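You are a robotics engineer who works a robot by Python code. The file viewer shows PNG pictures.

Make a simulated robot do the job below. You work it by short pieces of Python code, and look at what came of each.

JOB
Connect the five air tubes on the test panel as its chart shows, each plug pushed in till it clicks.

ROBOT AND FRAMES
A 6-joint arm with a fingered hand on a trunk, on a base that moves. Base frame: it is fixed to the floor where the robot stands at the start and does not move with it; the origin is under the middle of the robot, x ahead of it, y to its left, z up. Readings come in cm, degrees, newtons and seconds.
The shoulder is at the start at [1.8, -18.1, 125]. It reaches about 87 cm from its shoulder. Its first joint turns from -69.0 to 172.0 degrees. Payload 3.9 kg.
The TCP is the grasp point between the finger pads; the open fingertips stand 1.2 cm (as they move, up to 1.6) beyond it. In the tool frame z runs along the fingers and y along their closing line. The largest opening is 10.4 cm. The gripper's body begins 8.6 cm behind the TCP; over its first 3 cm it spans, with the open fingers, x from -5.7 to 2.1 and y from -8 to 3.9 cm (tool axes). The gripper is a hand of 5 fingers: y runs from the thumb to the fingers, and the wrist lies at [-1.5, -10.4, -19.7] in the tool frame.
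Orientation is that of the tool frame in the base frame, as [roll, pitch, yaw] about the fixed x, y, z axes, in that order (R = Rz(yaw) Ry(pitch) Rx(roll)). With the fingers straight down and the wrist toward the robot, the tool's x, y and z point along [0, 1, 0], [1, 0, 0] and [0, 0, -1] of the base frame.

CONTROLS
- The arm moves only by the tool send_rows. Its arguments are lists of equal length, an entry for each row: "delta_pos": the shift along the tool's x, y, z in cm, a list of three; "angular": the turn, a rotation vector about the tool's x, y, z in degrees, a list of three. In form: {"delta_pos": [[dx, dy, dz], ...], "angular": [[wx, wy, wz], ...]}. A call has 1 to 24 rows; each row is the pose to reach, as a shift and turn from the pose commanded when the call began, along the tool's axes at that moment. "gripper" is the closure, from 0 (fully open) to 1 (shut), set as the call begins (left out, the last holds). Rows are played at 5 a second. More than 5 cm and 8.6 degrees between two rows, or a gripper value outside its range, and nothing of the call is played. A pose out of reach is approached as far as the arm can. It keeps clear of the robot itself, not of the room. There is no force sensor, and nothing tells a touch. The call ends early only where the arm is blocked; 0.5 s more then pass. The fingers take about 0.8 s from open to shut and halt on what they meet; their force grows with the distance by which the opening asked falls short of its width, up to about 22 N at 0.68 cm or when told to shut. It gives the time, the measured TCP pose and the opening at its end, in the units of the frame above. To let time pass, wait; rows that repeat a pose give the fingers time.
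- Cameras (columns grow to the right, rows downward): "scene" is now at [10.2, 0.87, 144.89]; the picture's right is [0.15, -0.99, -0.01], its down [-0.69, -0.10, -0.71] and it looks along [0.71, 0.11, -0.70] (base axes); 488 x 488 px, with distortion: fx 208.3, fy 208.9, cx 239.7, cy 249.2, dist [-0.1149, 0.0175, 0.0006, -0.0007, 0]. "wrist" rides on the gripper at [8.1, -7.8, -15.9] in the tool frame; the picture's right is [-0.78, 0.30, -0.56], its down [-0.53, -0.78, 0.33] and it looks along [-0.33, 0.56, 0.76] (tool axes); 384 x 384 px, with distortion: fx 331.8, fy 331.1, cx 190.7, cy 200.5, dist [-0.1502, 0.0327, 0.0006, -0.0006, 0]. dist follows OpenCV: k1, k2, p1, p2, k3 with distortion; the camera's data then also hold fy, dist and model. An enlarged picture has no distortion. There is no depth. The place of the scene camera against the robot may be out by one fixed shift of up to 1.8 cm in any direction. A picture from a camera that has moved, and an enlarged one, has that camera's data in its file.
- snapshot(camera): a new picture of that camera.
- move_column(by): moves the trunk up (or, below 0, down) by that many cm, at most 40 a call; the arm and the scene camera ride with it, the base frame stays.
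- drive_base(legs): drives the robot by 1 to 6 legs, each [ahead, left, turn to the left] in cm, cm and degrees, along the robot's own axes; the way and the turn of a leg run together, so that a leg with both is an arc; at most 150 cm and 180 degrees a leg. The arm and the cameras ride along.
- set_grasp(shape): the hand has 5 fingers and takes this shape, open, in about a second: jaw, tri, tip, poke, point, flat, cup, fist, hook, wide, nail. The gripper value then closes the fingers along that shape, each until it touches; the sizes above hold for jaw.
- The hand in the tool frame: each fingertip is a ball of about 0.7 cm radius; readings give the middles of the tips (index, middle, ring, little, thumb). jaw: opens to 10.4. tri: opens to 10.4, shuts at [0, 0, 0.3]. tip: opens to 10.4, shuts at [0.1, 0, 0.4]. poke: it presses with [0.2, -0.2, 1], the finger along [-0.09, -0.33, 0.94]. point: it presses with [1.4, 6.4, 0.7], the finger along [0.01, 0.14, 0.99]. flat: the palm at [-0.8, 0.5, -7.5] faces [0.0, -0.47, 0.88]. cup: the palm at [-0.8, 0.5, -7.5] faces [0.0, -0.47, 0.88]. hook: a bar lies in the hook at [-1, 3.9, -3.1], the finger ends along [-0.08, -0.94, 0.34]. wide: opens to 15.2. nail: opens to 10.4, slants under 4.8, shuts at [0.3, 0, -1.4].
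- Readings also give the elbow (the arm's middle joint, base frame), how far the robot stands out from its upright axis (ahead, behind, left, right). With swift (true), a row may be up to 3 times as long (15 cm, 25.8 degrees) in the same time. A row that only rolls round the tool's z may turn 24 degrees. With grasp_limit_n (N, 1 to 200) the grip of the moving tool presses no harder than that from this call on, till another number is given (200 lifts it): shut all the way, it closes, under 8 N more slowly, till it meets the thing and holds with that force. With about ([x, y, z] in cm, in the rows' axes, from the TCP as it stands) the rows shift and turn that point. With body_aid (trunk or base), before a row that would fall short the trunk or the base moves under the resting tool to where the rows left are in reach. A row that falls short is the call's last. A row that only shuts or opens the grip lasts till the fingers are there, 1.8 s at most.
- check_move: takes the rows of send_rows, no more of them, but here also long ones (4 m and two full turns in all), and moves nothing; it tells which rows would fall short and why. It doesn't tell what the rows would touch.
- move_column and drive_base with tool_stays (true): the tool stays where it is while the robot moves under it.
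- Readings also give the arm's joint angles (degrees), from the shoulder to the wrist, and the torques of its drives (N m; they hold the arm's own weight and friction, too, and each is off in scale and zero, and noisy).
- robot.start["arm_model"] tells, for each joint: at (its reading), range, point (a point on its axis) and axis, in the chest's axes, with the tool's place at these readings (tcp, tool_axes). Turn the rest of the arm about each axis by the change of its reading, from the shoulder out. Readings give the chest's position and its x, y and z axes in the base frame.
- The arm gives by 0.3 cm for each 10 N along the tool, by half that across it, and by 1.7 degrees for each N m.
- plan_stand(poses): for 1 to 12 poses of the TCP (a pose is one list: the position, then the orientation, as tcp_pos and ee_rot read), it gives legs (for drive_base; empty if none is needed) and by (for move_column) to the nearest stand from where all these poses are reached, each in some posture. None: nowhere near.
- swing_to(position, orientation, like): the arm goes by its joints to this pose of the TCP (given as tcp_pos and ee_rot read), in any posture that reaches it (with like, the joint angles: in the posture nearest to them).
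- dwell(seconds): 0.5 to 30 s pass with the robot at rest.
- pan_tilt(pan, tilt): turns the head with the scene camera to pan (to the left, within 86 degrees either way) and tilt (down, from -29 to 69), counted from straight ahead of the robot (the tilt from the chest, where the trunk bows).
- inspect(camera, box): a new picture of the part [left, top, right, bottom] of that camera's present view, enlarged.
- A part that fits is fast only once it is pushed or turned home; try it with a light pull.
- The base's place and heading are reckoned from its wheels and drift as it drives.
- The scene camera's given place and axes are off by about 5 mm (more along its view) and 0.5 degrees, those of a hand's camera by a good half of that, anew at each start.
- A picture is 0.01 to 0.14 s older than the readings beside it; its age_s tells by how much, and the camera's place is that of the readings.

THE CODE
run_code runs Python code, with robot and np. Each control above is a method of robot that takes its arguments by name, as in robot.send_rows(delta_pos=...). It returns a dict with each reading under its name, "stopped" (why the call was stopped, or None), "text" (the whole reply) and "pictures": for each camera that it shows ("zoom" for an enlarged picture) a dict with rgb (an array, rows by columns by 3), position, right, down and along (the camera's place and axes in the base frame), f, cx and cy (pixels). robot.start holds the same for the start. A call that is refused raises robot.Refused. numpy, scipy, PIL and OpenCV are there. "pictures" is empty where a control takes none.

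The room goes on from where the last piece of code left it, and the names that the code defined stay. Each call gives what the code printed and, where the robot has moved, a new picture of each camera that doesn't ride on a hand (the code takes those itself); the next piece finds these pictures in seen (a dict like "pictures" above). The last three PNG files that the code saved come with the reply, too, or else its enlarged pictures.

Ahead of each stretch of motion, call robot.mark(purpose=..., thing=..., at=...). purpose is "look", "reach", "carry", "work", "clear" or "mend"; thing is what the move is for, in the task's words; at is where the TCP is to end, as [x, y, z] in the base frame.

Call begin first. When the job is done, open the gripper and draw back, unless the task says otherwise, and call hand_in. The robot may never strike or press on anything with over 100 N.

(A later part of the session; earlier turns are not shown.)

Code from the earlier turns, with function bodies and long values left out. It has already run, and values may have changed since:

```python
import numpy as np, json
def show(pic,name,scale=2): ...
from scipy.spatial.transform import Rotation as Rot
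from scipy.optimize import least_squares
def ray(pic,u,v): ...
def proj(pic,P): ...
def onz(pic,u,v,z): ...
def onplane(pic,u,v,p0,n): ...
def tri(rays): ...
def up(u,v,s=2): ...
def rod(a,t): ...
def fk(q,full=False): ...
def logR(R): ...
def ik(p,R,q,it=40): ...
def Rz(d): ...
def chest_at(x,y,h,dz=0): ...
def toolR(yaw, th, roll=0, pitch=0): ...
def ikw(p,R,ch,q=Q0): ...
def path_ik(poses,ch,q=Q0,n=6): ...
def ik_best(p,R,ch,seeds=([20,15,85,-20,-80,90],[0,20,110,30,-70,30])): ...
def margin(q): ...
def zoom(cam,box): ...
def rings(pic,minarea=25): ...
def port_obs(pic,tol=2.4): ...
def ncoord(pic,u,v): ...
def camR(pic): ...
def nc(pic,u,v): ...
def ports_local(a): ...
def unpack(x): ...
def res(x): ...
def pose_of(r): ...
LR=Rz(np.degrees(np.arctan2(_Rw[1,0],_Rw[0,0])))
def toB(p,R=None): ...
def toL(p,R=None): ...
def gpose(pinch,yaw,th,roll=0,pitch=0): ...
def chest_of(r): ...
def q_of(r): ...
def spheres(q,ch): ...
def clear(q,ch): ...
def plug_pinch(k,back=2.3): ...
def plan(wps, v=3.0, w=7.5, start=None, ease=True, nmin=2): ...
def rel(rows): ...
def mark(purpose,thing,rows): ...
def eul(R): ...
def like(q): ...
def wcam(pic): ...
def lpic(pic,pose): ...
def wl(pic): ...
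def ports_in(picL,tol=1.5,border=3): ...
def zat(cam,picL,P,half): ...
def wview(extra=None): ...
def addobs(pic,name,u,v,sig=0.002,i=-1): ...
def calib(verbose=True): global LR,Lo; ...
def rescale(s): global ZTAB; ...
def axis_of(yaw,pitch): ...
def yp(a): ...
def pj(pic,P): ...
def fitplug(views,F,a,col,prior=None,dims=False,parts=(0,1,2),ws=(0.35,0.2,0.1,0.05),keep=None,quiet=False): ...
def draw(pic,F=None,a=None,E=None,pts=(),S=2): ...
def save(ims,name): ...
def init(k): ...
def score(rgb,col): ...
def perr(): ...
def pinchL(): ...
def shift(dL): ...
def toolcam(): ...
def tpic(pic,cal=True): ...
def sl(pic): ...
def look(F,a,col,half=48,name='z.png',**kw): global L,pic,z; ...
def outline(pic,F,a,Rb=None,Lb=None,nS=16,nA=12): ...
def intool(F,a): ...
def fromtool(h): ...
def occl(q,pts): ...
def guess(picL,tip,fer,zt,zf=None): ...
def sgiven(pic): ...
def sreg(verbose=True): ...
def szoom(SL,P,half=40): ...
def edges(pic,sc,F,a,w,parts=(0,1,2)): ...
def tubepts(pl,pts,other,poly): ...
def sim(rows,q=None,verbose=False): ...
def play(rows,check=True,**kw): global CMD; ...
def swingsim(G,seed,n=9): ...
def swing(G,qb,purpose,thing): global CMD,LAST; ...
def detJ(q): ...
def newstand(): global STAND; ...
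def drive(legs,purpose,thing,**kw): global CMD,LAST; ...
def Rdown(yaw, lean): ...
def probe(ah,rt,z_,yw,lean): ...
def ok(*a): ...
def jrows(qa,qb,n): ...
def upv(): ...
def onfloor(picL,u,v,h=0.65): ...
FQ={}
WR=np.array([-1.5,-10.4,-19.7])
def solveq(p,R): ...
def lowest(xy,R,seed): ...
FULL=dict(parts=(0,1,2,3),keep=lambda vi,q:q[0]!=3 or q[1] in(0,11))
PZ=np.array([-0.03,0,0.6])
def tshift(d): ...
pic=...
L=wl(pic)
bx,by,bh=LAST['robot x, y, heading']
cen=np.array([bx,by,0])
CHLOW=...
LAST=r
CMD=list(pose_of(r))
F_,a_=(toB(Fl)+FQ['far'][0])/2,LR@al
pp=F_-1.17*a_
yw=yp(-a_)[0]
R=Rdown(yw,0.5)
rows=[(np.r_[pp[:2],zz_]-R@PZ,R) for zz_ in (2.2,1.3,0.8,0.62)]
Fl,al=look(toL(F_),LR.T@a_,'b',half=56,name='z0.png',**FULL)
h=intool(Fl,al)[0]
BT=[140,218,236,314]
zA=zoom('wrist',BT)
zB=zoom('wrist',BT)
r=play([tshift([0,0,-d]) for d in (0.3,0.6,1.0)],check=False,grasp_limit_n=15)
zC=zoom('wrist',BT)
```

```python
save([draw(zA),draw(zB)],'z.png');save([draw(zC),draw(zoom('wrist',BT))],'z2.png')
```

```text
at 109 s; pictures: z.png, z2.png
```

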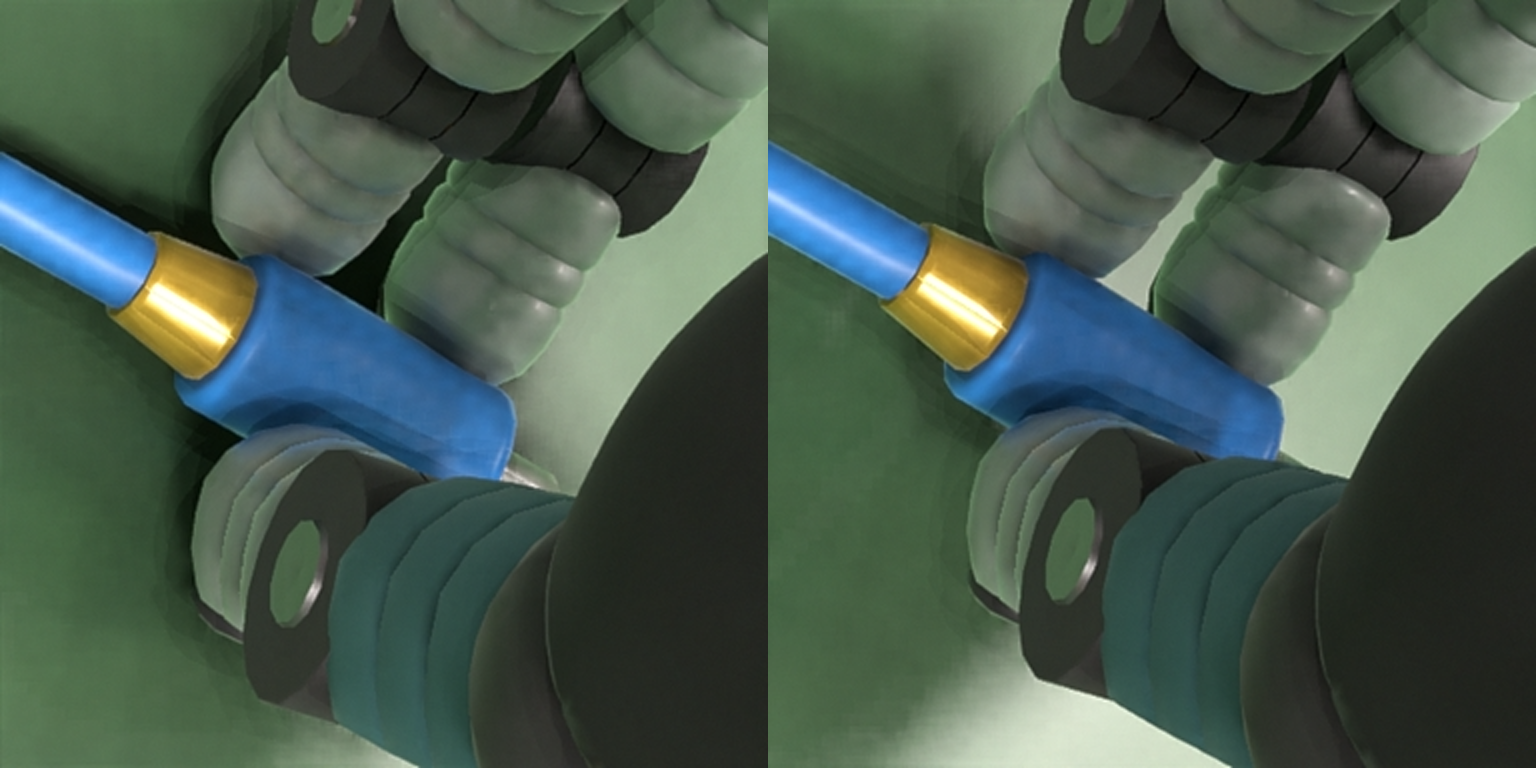

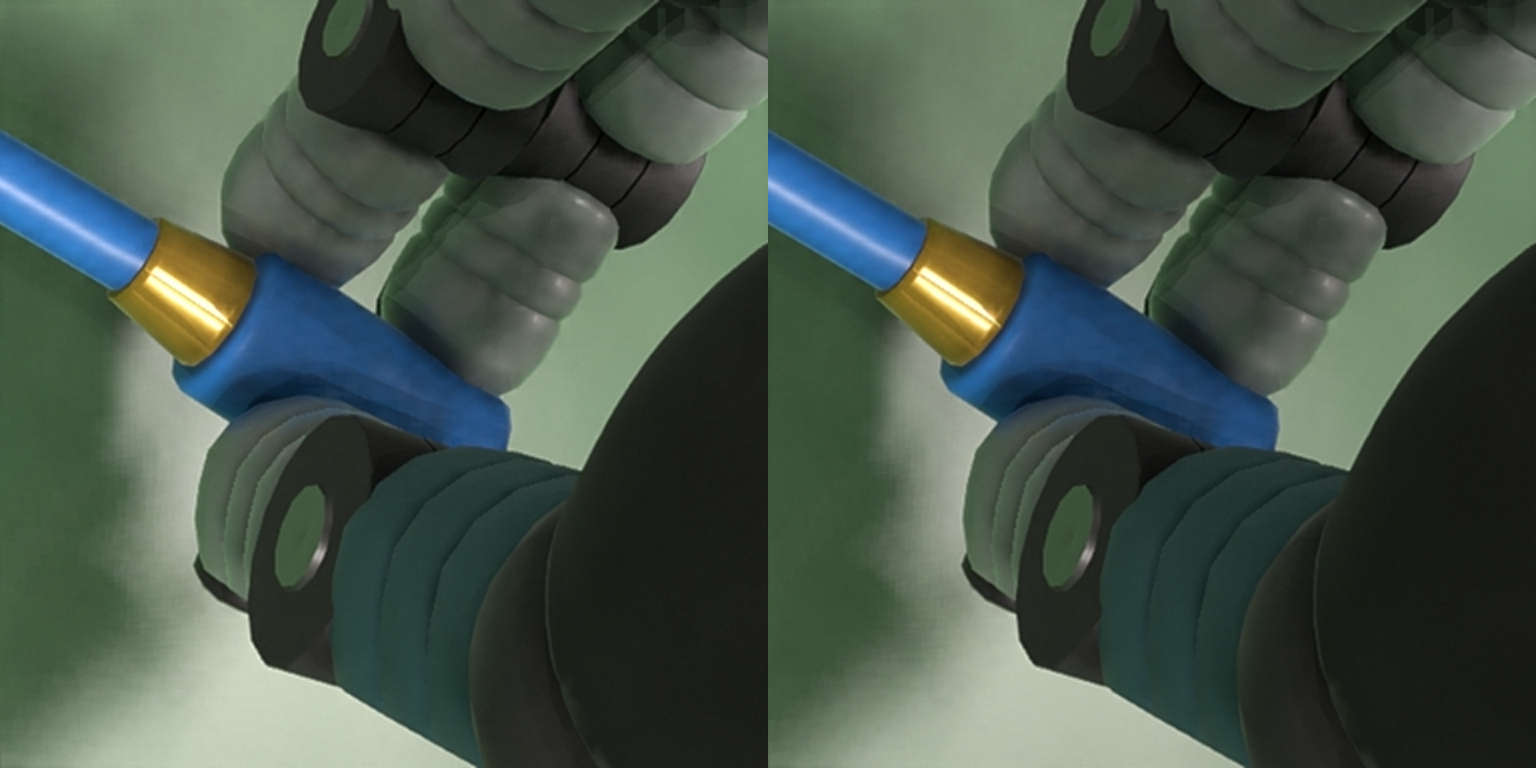

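```python
def Rhang(yaw,phi,lean=0): return Rdown(yaw,lean)@Rot.from_euler('y',-phi,degrees=True).as_matrix()
print(Rhang(0,60)[:,0],Rhang(0,60)[:,2])
def bpose(pin,R): return toL(np.array(pin,float)-R@PZ,R)
p0=CMD[0]+CMD[1]@PZ
wps=[bpose(p0+[1.5,-0.2,8],Rhang(yw,25)),bpose(p0+[4,-0.4,17],Rhang(yw,48)),bpose(p0+[4,-0.4,28],Rhang(yw,60))]
rows=plan(wps,v=1.5,w=4);q=sim(rows,verbose=False);print(robot.check_move(**rel(rows))['text'].split('\n')[0])
for i in (4,9,14,len(rows)-1): print(rows[i][0].round(1),ikw(*rows[i],chest_of(LAST),q)[0].round(0))
```

```text
[ 0.5   -0.    -0.866] [-0.866 -0.    -0.5  ]
rows 21 clear (31.7, 'wrist', 'ext') margin 0 err 8.12 maxdq 6 q2max 18 q [  34.   18.   83.  143.  115. -134.] NOT OK
would fall short: row 16, 17, 18, 19, 20, 21 (row 16: joint 5 at its end (1 is at the shoulder); short by 1.1 cm and 1.0 degrees; the last pose is in reach with the trunk moved by 5.0 cm; with body_aid the robot looks for a place from which the rows are in reach)
[ 9.4 -0.4  9.9] [ 23.  17.  62. 159.  72. -86.]
[11.6 -0.6 16.6] [  31.   17.   63.  157.   95. -103.]
[12.7 -0.6 23.9] [  35.   17.   68.  151.  114. -118.]
[12.7 -0.6 31.9] [  34.   18.   83.  143.  115. -134.]
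at 109 s; pictures: scene
```

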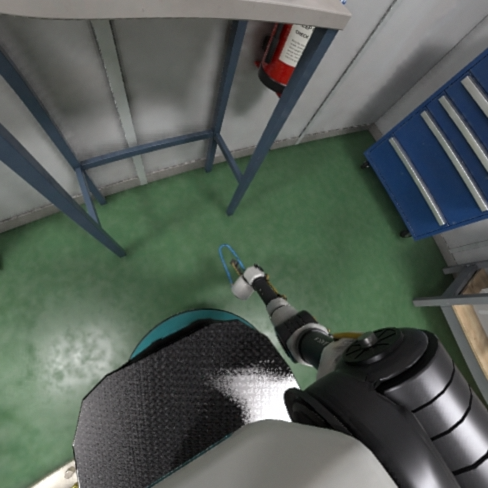

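```python
wps=[bpose(p0+[1.5,-0.2,8],Rhang(yw,25)),bpose(p0+[4,-0.4,17],Rhang(yw,44))]
rows=plan(wps,v=1.5,w=4);mark('mend','blue air tube',rows);r=play(rows);print(r['fingertips'])
zD=zoom('wrist',BT);save([draw(zC),draw(zD)],'z.png')
pic=robot.snapshot(camera='wrist')['pictures']['wrist'];show(pic,'w.png')
show(zoom('scene',[170,200,310,340]),'s.png')
```

```text
rows 14 clear (36.4, 'wrist', 'ext') margin 5 err 0.01 maxdq 6 q2max 18 q [  32.   18.   69.  155.  106. -111.] OK
t 112.1 pinch [-54.93 -14.09 -76.91] err [-0.23  0.15 -0.14] [0.  0.  0.2] gap 0.41 q [  32.   17.   70.  154.  107. -111.] stopped None
[[0.77, 1.07, 0.49], [-0.98, 0.99, 0.4], [-2.48, -0.48, -6.57], [-3.78, -0.52, -7.16], [0.05, -1.1, 0.36]]
at 112 s; pictures: scene, z.png, w.png, s.png
```

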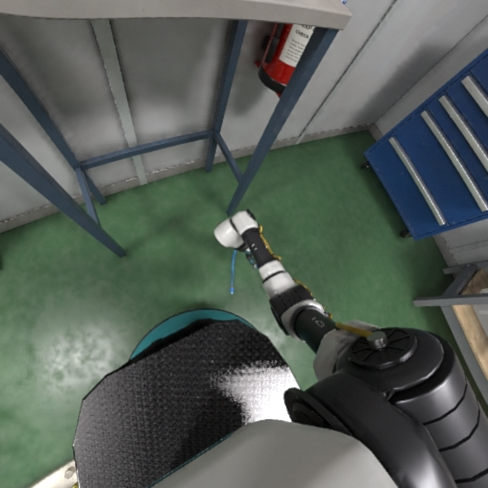

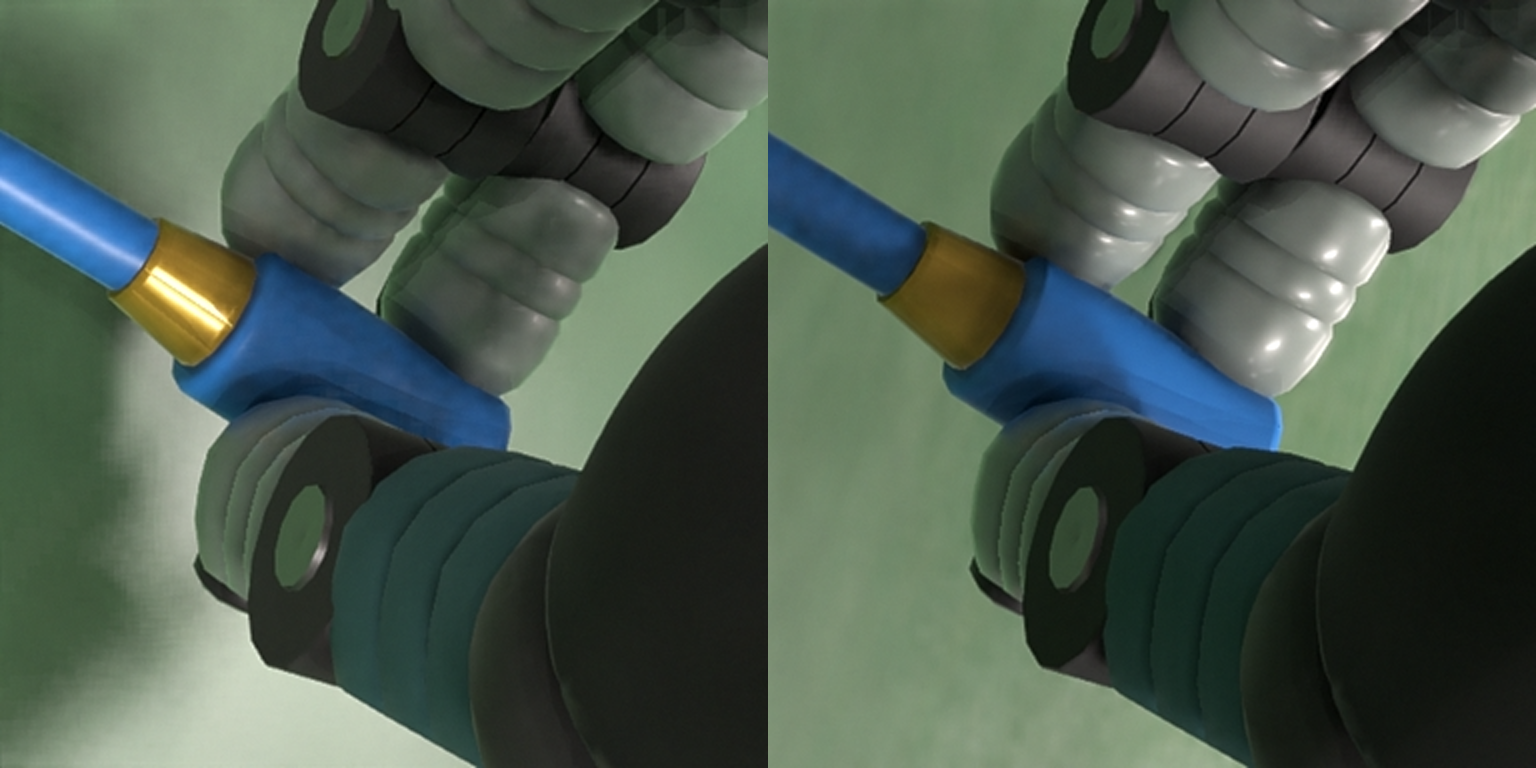

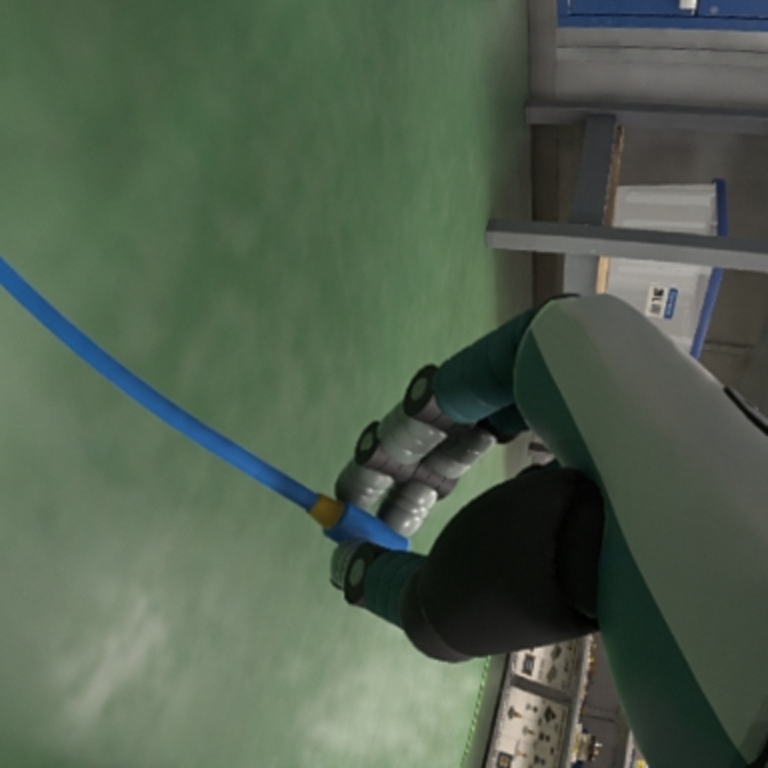

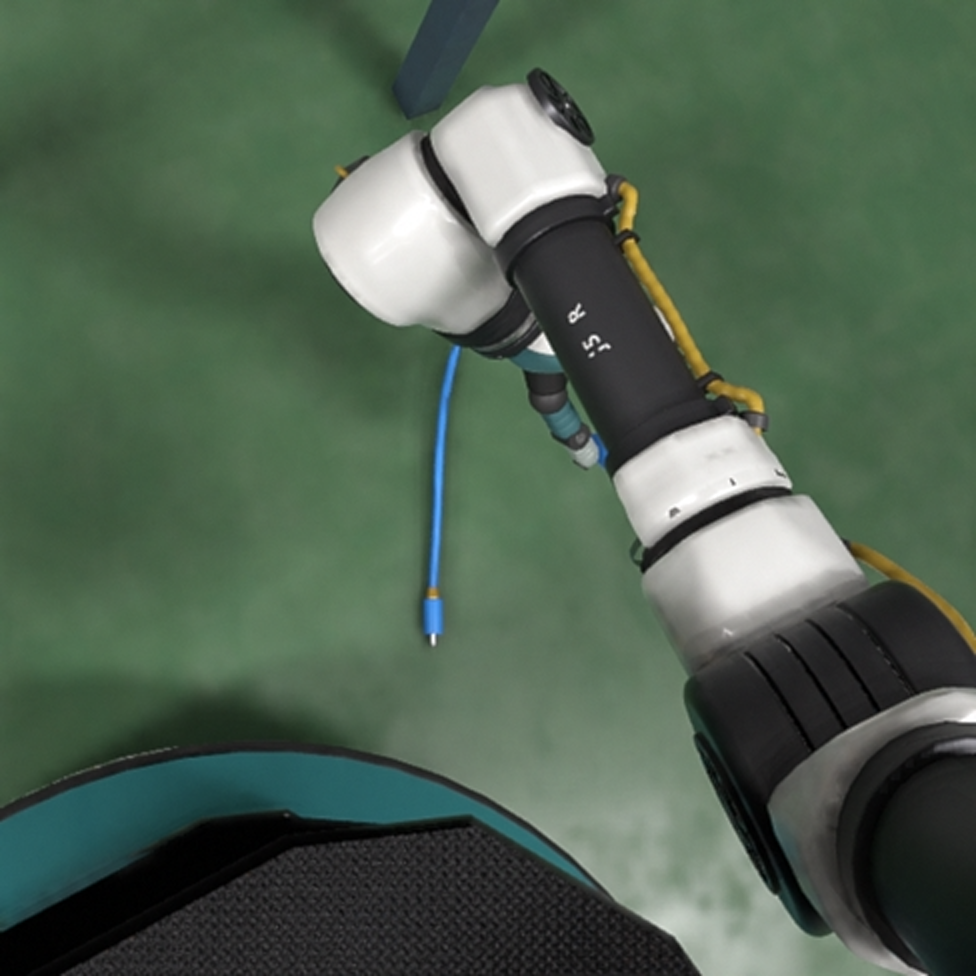

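```python
def chest_trav(t,bx,by,bh):
    z_=np.interp(t,[0,7,15,25,35.5,45.8],[86.1,94.56,103.7,114.4,125.1,135.3]);ah=np.interp(t,[0,7,15,25,35.5,45.8],[10.95,7.5,4.2,0.8,-2.08,-3]);bow=np.interp(t,[0,7,15,25,35.5,45.8],[30.8,22.4,15,7.7,1.7,0])
    return np.array([bx,by,0])+Rz(bh)@np.array([ah,-0.6,z_]),Rz(bh)@Rot.from_euler('y',bow,degrees=True).as_matrix()
pc=CMD[0]+CMD[1]@PZ;q=q_of(LAST)
for t,dx,dz,yw_,ph in [(0,0,0,yw,44),(7,0,0,yw,44),(12,0,0,yw,44),(12,-2,5,yw,44),(20,-2,5,yw,44),(28,-2,5,yw,44),(35.5,-2,5,yw,44),(35.5,-2,8,yw,44)]:
    R=Rhang(yw_,ph);q,er=ikw(pc+[dx,0,t+dz]-R@PZ,R,chest_trav(t,bx,by,bh),q);print(t,dx,dz,q.round(0),round(er,2))
```

```text
0 0 0 [  32.   17.   68.  155.  106. -110.] 0.01
7 0 0 [  33.   15.   53.  152.  100. -109.] 0.0
12 0 0 [  36.   14.   40.  151.   94. -106.] 0.0
12 -2 5 [  24.   17.   68.  154.  109. -113.] 0.0
20 -2 5 [  24.   15.   56.  152.  104. -112.] 0.01
28 -2 5 [  27.   14.   44.  150.   99. -110.] 0.0
35.5 -2 5 [  33.   13.   26.  148.   92. -106.] 0.02
35.5 -2 8 [  23.   14.   48.  149.  103. -113.] 0.01
at 112 s; pictures: none, as the robot has not moved
```

```python
def column(by,purpose,thing,**kw):
    global LAST,CMD
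    robot.mark(purpose=purpose,thing=thing,at=(np.array(LAST['tcp_pos'])+[0,0,0 if kw.get('tool_stays') else by]).round(1).tolist())
    r=robot.move_column(by=by,**kw);LAST=r;CMD=list(pose_of(r));print('t',r['clock'],r['tcp_pos'],r['trunk travel left (down, up)'],q_of(r).round(0),'gap',r['finger_gap']);return r
r=column(12,'mend','blue air tube');zE=zoom('wrist',BT)
if r['finger_gap']>0.2:
    rows=plan([bpose(CMD[0]+CMD[1]@PZ+[-2,0,6],Rhang(yw,44))],v=1.5);r=play(rows)
zF=zoom('wrist',BT);save([draw(zE),draw(zF)],'z.png')
pic=robot.snapshot(camera='wrist')['pictures']['wrist'];show(pic,'w.png')
show(zoom('scene',[170,220,330,380]),'s.png')
```

```text
t 114.2 [12.57, -0.61, 32.77] [-12.0, 33.7] [  36.   13.   39.  150.   94. -106.] gap 0.41
rows 6 clear (24.5, 'motor', 'table') margin 5 err 0.01 maxdq 8 q2max 17 q [  23.   17.   69.  154.  110. -114.] OK
t 116.1 pinch [-56.78 -14.32 -58.8 ] err [-0.05  0.07  0.22] [-0.3  0.1  0.4] gap 0.41 q [  22.   17.   71.  153.  111. -114.] stopped None
at 118 s; pictures: scene, z.png, w.png, s.png
```

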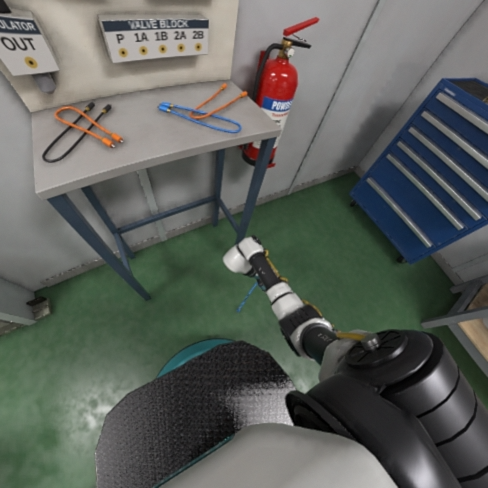

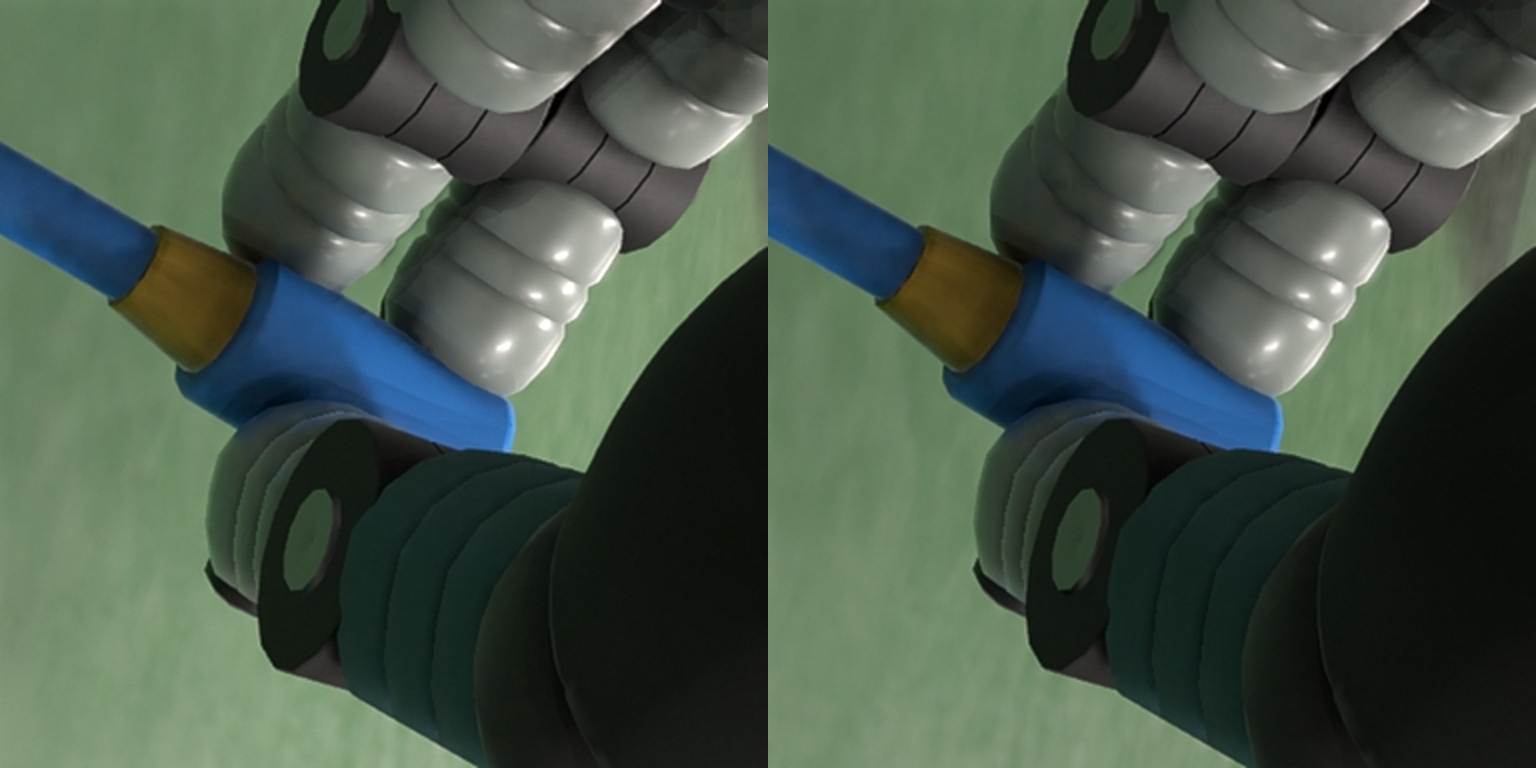

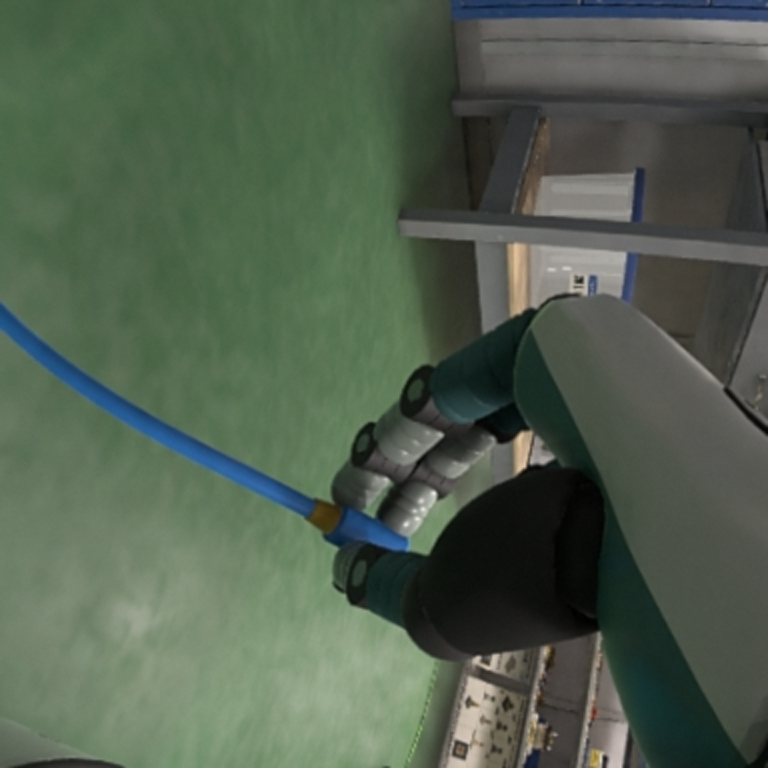

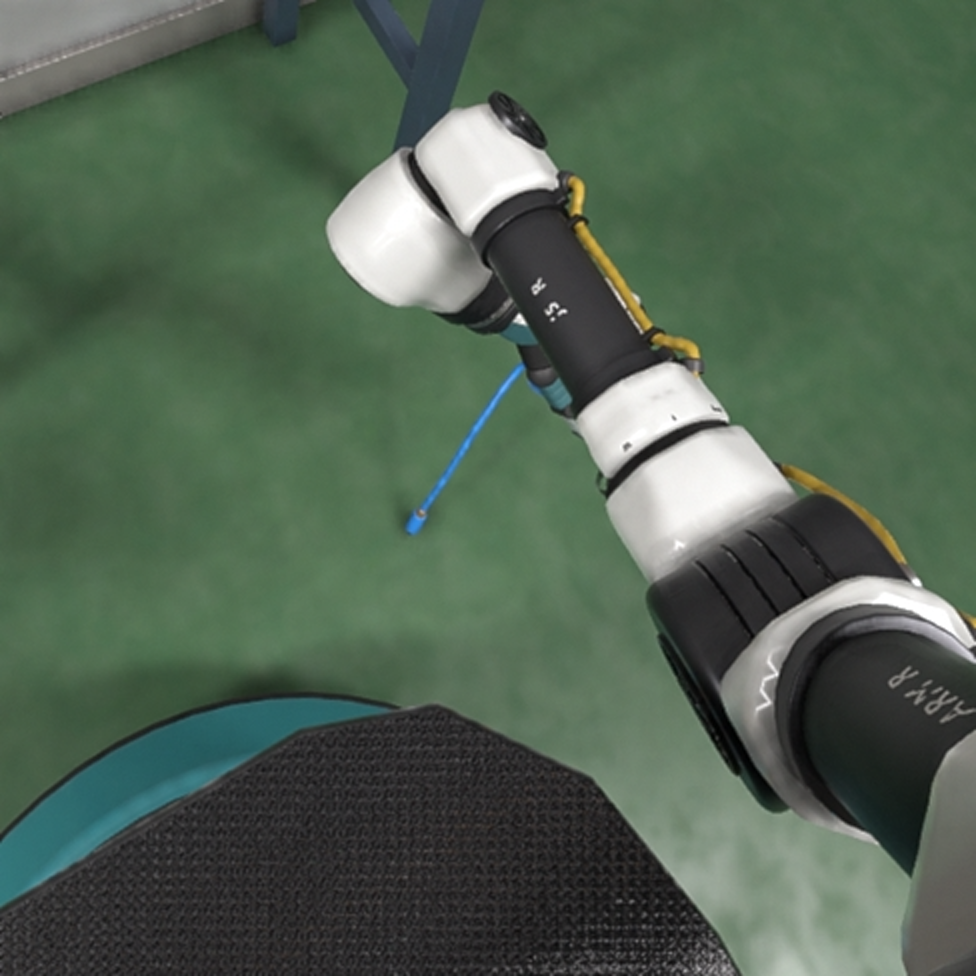

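```python
r=column(23.5,'mend','blue air tube');zE=zoom('wrist',BT);save([draw(zF),draw(zE)],'z.png')
ch=chest_of(LAST);pc=CMD[0]+CMD[1]@PZ;print(pc)
def follow(keys,n=8):
    q=q_of(LAST);p0=np.r_[pc,yw,44,0];ok_=True
    for k in keys:
        k=np.array(k,float)
        for s_ in np.linspace(0,1,n+1)[1:]:
            x=p0+(k-p0)*s_;R=Rhang(x[3],x[4],x[5]);q,er=ikw(x[:3]-R@PZ,R,ch,q)
            if er>0.1: ok_=False
        print('  ',k,q.round(0),round(er,2),ok_);p0=k
follow([[16,-6,68,30,44,0],[20,-10,76,60,44,0],[24,-10,85,90,44,0],[26,-6,95,120,44,0],[28,0,108,150,44,0],[28,4,125,175,44,0]])
follow([[16,-6,64,30,35,0],[20,-10,66,60,35,0],[24,-10,70,90,40,0],[26,-6,76,120,44,0],[28,0,90,150,44,0],[28,4,125,175,44,0]])
```

```text
t 121.2 [10.58, -0.54, 62.38] [-35.5, 10.2] [  26.   13.   40.  148.   99. -110.] gap 0.27
[10.143 -0.505 61.969]
   [16. -6. 68. 30. 44.  0.] [  14.   16.   72.  141.   89. -142.] 0.0 True
   [ 20. -10.  76.  60.  44.   0.] [   3.   28.   95.  156.   78. -165.] 0.0 True
   [ 24. -10.  85.  90.  44.   0.] [  -3.   50.  110.  164.   65. -172.] 10.3 False
   [ 26.  -6.  95. 120.  44.   0.] [ -11.   89.  128.  164.   49. -168.] 23.29 False
   [ 28.   0. 108. 150.  44.   0.] [ -13.  131.  115.  153.   -6. -129.] 22.78 False
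   [ 28.   4. 125. 175.  44.   0.] [ 46.  68. 118. 103. -83. -62.] 0.0 False
   [16. -6. 64. 30. 35.  0.] [  11.   18.   69.  148.   80. -134.] 0.0 True
   [ 20. -10.  66.  60.  35.   0.] [   5.   26.   76.  158.   59. -155.] 0.0 True
   [ 24. -10.  70.  90.  40.   0.] [  -1.   33.   83.  164.   41. -172.] 3.68 False
   [ 26.  -6.  76. 120.  44.   0.] [ -10.   49.   88.  164.   14. -172.] 11.62 False
   [ 28.   0.  90. 150.  44.   0.] [-52. 130. 120. 134.  35. -85.] 0.0 False
   [ 28.   4. 125. 175.  44.   0.] [ 46.  68. 118. 103. -83. -62.] 0.0 False
at 122 s; pictures: scene, z.png
```

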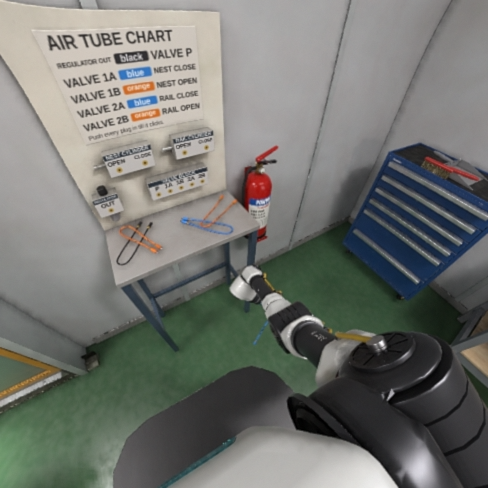

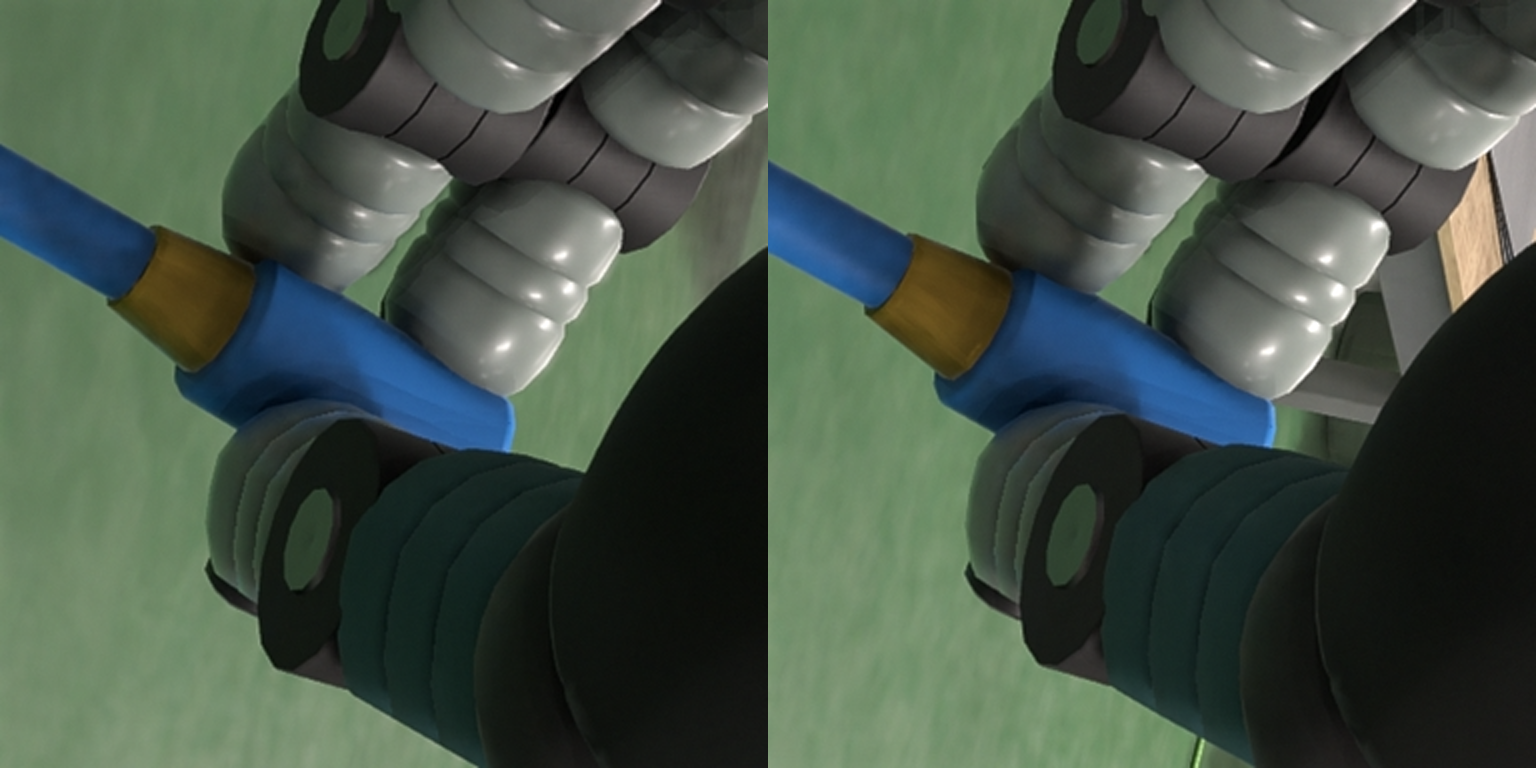

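```python
qa=q_of(LAST)
def info(q):
    p,R=fk(q);p=ch[1]@p+ch[0];R=ch[1]@R;return p,np.degrees(np.arcsin(-R[2,0])),np.degrees(np.arctan2(R[1,0],R[0,0])),R
for tgt_,yw_,ph_,ln in [([30,4,127],175,44,0),([34,8,126],150,50,0),([34,8,126],175,65,0)]:
    R=Rhang(yw_,ph_,ln);qb,er=ikw(np.array(tgt_,float),R,ch,[46,60,110,103,-83,-62]);print(tgt_,qb.round(0),round(er,2))
    for s_ in np.linspace(0,1,9):
        p,ph,yy,R=info(qa+(qb-qa)*s_);print('   ',p.round(0),round(ph),round(yy),R[2].round(2))
```

```text
[30, 4, 127] [ 55.  55. 113.  95. -96. -61.] 0.02
    [11. -0. 63.] 44 -5 [-0.69  0.01 -0.72]
    [ 27. -12.  69.] 13 4 [-0.22  0.26 -0.94]
    [ 42. -18.  84.] -10 23 [ 0.17  0.57 -0.8 ]
    [ 51. -17. 103.] -17 51 [ 0.3   0.83 -0.46]
    [ 53. -10. 119.] -6 79 [ 0.11  0.98 -0.16]
    [ 49.  -1. 129.] 14 99 [-0.25  0.97 -0.08]
    [ 44.   6. 132.] 36 120 [-0.58  0.77 -0.24]
    [ 37.   8. 130.] 48 149 [-0.74  0.43 -0.52]
    [ 30.   4. 127.] 44 175 [-0.69 -0.   -0.72]
[34, 8, 126] [  55.   23.  125.   43. -112.  -51.] 0.0
    [11. -0. 63.] 44 -5 [-0.69  0.01 -0.72]
    [30. -9. 69.] 11 8 [-0.19  0.32 -0.93]
    [ 46. -11.  86.] -10 32 [ 0.18  0.66 -0.73]
    [ 55.  -5. 104.] -12 63 [ 0.21  0.91 -0.36]
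    [ 56.   5. 119.] 5 88 [-0.08  0.99 -0.12]
    [ 52.  13. 125.] 27 105 [-0.46  0.88 -0.14]
    [ 47.  16. 127.] 45 124 [-0.71  0.61 -0.34]
    [ 42.  14. 126.] 52 144 [-0.79  0.28 -0.54]
    [ 34.   8. 126.] 50 150 [-0.77 -0.   -0.64]
[34, 8, 126] [ 40.  55. 125.  81. -70. -69.] 0.0
    [11. -0. 63.] 44 -5 [-0.69  0.01 -0.72]
    [ 25. -12.  69.] 17 2 [-0.29  0.28 -0.92]
    [ 38. -19.  82.] -3 19 [ 0.05  0.6  -0.8 ]
    [ 46. -19.  99.] -9 42 [ 0.16  0.85 -0.5 ]
    [ 49. -14. 115.] 0 65 [ 0.    0.98 -0.19]
    [ 48.  -5. 125.] 19 82 [-0.33  0.94 -0.04]
    [ 44.   3. 129.] 42 98 [-0.67  0.74 -0.09]
    [ 39.   8. 128.] 61 125 [-0.88  0.4  -0.26]
    [ 34.   8. 126.] 65 175 [-0.91  0.   -0.42]
at 122 s; pictures: none, as the robot has not moved
```

```python
R=Rhang(175,55);qb,er=ikw(np.array([32,2,127.]),R,ch,[46,60,110,103,-83,-62]);print(qb.round(0),er)
from scipy.interpolate import CubicSpline
def jpath(x,n):
    K=np.vstack([qa,x.reshape(-1,6),qb]);return CubicSpline(np.linspace(0,1,len(K)),K,bc_type='natural')(np.linspace(0,1,n))
def cost(x):
    Q=jpath(x,25);r=[];prev=None
    for q in Q:
        p,RR,pts,axs=fk(q,True);p=ch[1]@p+ch[0];RR=ch[1]@RR;w=ch[1]@pts[4]+ch[0]
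        ph=np.degrees(np.arcsin(-RR[2,0]))
        r+=[max(0,43-ph)*1.0,max(0,p[0]-32.5)*1.5,max(0,w[0]-30)*1.5*(w[2]<100),max(0,46-np.linalg.norm((p-cen)[:2]))*1.0,max(0,40-np.linalg.norm((w-cen)[:2])),max(0,8-margin(q)),max(0,q[1]-62),max(0,abs(q[4])-105),max(0,q[2]-122)]
        if prev is not None: r+=list((q-prev[0])*0.12)+list((p-prev[1])*0.25)
        prev=(q,p)
    return np.array(r)
x0=np.array([[15,20,75,125,95,-100],[25,25,90,95,50,-60],[30,35,100,90,0,-55],[40,45,110,90,-50,-58]],float).ravel()
s=least_squares(cost,x0,x_scale=10,max_nfev=40);print(s.cost)
Q=jpath(s.x,13)
for q in Q: p,ph,yy,R=info(q);print(q.round(0),p.round(0),round(ph),round(yy))
XJ=s.x
```

```text
[ 47.  63. 114.  96. -78. -72.] 0.008397655448949413
30.401113555708797
[  26.   13.   40.  148.   99. -110.] [11. -0. 63.] 44 -5
[  21.   12.   48.  135.   86. -119.] [13. -5. 62.] 43 12
[  15.   12.   56.  124.   72. -126.] [17. -8. 63.] 44 27
[   8.   15.   65.  116.   54. -129.] [ 21. -11.  65.] 44 41
[   1.   20.   74.  111.   33. -126.] [ 26. -12.  69.] 43 58
[  -4.   29.   82.  108.   12. -121.] [ 29. -10.  74.] 44 78
[  -5.   39.   89.  105.   -7. -114.] [31. -8. 79.] 46 102
[  -4.   49.   94.  104.  -25. -108.] [32. -5. 85.] 46 127
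[   3.   55.  100.  103.  -43. -101.] [33. -1. 92.] 44 149
[ 12.  59. 105. 101. -58. -94.] [ 32.   2. 100.] 43 166
[ 23.  60. 110. 100. -69. -86.] [ 32.   3. 108.] 44 176
[ 35.  62. 112.  98. -75. -79.] [ 33.   3. 117.] 48 178
[ 47.  63. 114.  96. -78. -72.] [ 32.   2. 127.] 55 175
at 122 s; pictures: none, as the robot has not moved
```

```python
def qrows(Q,v,w):
    ch=chest_of(LAST);P_=[];R_=[]
    for q in Q: p,R=fk(q);P_.append(ch[1]@p+ch[0]);R_.append(ch[1]@R)
    P_=np.array(P_);rr=Rot.from_matrix(np.array(R_))
    dp0=CMD[0]-P_[0];P_=P_+dp0*np.clip(1-np.linspace(0,4,len(P_)),0,1)[:,None]
    c_=np.r_[0,np.cumsum(np.maximum(np.linalg.norm(np.diff(P_,axis=0),axis=1)/v,np.degrees((rr[1:]*rr[:-1].inv()).magnitude())/w))]
    n_=int(np.ceil(c_[-1]+2));wt=np.ones(n_);wt[:2]=[.35,.7];wt[-2:]=[.65,.3];u=np.cumsum(wt)/wt.sum()*c_[-1]
    idx=np.clip(np.round(np.interp(u,c_,np.arange(len(c_)))).astype(int),0,len(Q)-1)
    return [(P_[i],R_[i]) for i in idx],Q[idx]
rows,QQ=qrows(jpath(XJ,2000),2.6,6.5);print(len(rows),QQ[23].round(0))
t=robot.check_move(**rel(rows[:24]))['text'].split('\n')[0];print(t)
if 'every row' in t:
    mark('mend','blue air tube',rows)
    r=play(rows[:24],check=False);zG=zoom('wrist',BT)
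    t=robot.check_move(**rel(rows[24:]))['text'].split('\n')[0];print(t)
    if 'every row' in t and r['finger_gap']>0.1 and abs(q_of(r)-QQ[23]).max()<25: r=play(rows[24:],check=False)
    zH=zoom('wrist',BT);save([draw(zG),draw(zH)],'z.png');print(r['fingertips'])
```

```text
43 [  -5.   45.   92.  104.  -18. -110.]
every row is in reach
t 128.7 pinch [-33.87 -18.41 -14.83] err [ 0.15 -0.   -0.01] [-0.1 -0.  -0.1] gap 0.0 q [  -5.   44.   93.  100.  -18. -106.] stopped None
every row is in reach
[[0.88, 0.47, 0.4], [-0.93, 0.11, 0.3], [-2.53, -0.43, -6.62], [-3.78, -0.52, -7.16], [0.13, -0.16, 0.2]]
at 129 s; pictures: scene, z.png
```

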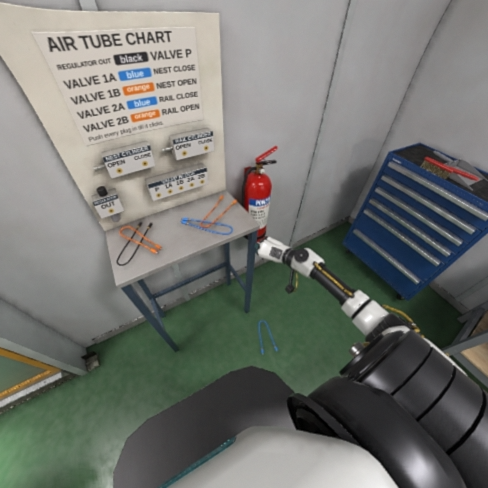

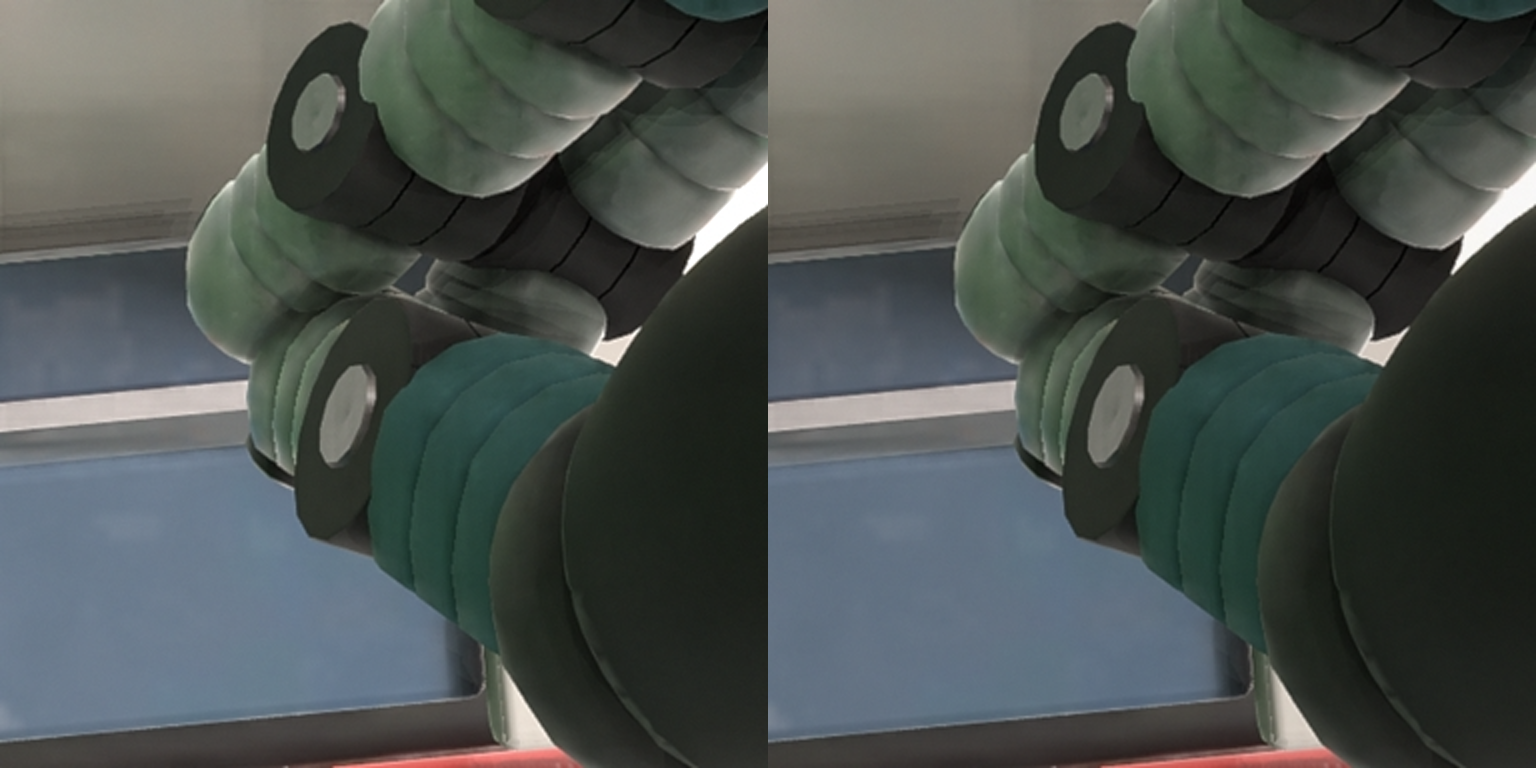

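```python
def sB(pic):
    p,R=sgiven(pic);return lpic(pic,(p,R))
SL=sreg()
sf=lpic(zoom('scene',[228,298,310,380]),(SL['position'],camR(SL)));show(sf,'s.png')
print(LAST['text'])
```

```text
scene reg ['1A', '1B', '2A', '2B', 'NC', 'NO', 'P', 'RC', 'REG', 'RO'] [0.03 0.27 0.16] [ 0.09 -0.06  0.11] rms 0.79
clock: 128.7
tcp_pos: [32.11, -6.11, 82.9]
ee_rot: [147.6, 46.6, 118.0]
finger_gap: 0.0
shape: tri
fingertips: [[0.88, 0.47, 0.4], [-0.93, 0.11, 0.3], [-2.53, -0.43, -6.62], [-3.78, -0.52, -7.16], [0.13, -0.16, 0.2]]
joint angles: [-4.8, 44.4, 0.0, 93.2, 99.5, -18.0, -106.4]
joint torques: [6.97, 10.71, -1.59, 5.58, -0.23, 0.53, -0.06]
elbow: [-17.68, -1.88, 101.68]
joints allow a turn about the tool's z of: [10.0, -120.0]
trunk travel left (down, up): [-35.5, 10.2]
robot x, y, heading: [-16.58, 39.76, -4.6]
stands out: [54.0, 31.2, 29.0, 51.5]
chest position: [-18.75, 39.06, 125.19]
chest axes: [[0.9962, -0.0818, -0.0291], [0.0819, 0.9966, 0.0036], [0.0287, -0.006, 0.9996]]
head pan, tilt: [-30.1, 47.1]
at 129 s; pictures: s.png
```

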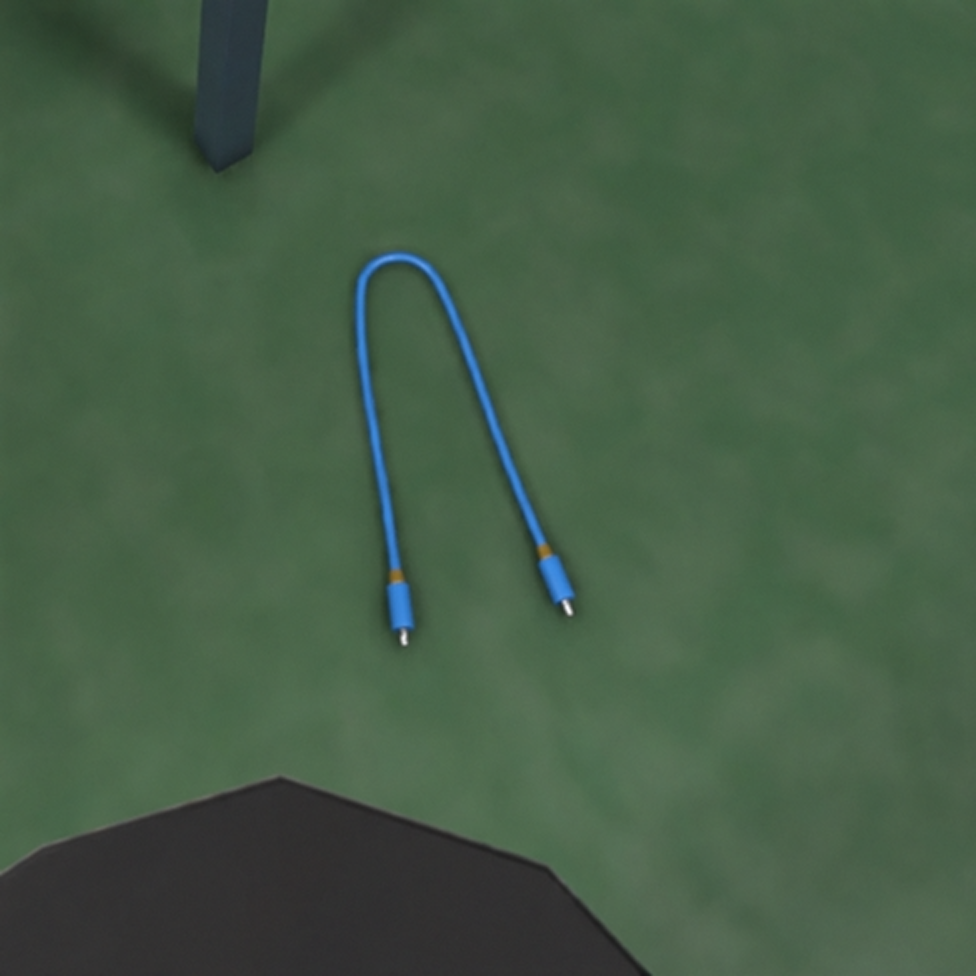

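```python
import inspect as _i
names=[n for n,v in globals().items() if callable(v) and getattr(v,'__module__',None) in ('__main__',None,globals().get('__name__')) and hasattr(v,'__code__')]
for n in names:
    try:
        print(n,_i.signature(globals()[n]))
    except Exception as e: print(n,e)
s=robot.snapshot(camera='scene')
print(s['text'])
from PIL import Image
Image.fromarray(s['pictures']['scene']['rgb']).resize((976,976),Image.LANCZOS).save('sc.png')
```

```text
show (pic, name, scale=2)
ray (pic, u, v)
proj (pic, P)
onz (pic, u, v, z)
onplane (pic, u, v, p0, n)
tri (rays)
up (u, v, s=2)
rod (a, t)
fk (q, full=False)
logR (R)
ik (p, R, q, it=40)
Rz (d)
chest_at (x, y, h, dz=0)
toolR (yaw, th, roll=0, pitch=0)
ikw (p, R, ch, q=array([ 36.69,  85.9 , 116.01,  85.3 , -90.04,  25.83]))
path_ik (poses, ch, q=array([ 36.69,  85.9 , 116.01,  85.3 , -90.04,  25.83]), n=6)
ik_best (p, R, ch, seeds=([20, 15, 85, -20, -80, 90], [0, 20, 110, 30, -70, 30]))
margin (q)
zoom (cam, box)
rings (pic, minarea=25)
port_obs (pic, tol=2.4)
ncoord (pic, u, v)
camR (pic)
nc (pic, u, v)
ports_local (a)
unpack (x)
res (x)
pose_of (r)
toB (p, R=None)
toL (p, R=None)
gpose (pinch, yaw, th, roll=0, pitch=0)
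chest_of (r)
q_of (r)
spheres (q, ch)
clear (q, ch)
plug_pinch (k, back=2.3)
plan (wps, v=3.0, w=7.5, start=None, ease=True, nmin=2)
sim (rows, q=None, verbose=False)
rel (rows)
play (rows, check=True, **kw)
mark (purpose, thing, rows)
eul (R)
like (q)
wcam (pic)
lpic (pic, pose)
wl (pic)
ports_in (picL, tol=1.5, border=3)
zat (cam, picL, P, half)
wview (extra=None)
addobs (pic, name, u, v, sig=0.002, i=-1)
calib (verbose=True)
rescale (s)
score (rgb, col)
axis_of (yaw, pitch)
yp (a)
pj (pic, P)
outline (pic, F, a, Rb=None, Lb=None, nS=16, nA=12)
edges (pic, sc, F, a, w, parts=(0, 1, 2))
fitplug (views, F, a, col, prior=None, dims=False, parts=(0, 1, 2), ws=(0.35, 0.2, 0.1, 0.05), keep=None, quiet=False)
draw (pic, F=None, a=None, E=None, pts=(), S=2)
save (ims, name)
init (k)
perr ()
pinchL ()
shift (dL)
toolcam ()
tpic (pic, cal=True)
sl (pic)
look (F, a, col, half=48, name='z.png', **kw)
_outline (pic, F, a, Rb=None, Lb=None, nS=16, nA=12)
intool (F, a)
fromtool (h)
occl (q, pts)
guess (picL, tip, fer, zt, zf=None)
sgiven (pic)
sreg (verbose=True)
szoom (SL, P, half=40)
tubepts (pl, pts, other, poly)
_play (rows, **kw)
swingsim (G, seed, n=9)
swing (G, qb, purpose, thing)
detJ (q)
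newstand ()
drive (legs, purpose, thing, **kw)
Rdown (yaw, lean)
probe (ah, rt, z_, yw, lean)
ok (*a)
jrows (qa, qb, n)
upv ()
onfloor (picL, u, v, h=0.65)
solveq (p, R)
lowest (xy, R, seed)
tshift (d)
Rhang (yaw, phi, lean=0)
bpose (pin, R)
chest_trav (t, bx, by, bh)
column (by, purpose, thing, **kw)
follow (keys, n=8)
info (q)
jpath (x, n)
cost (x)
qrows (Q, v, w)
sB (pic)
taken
at 129 s; pictures: sc.png
```

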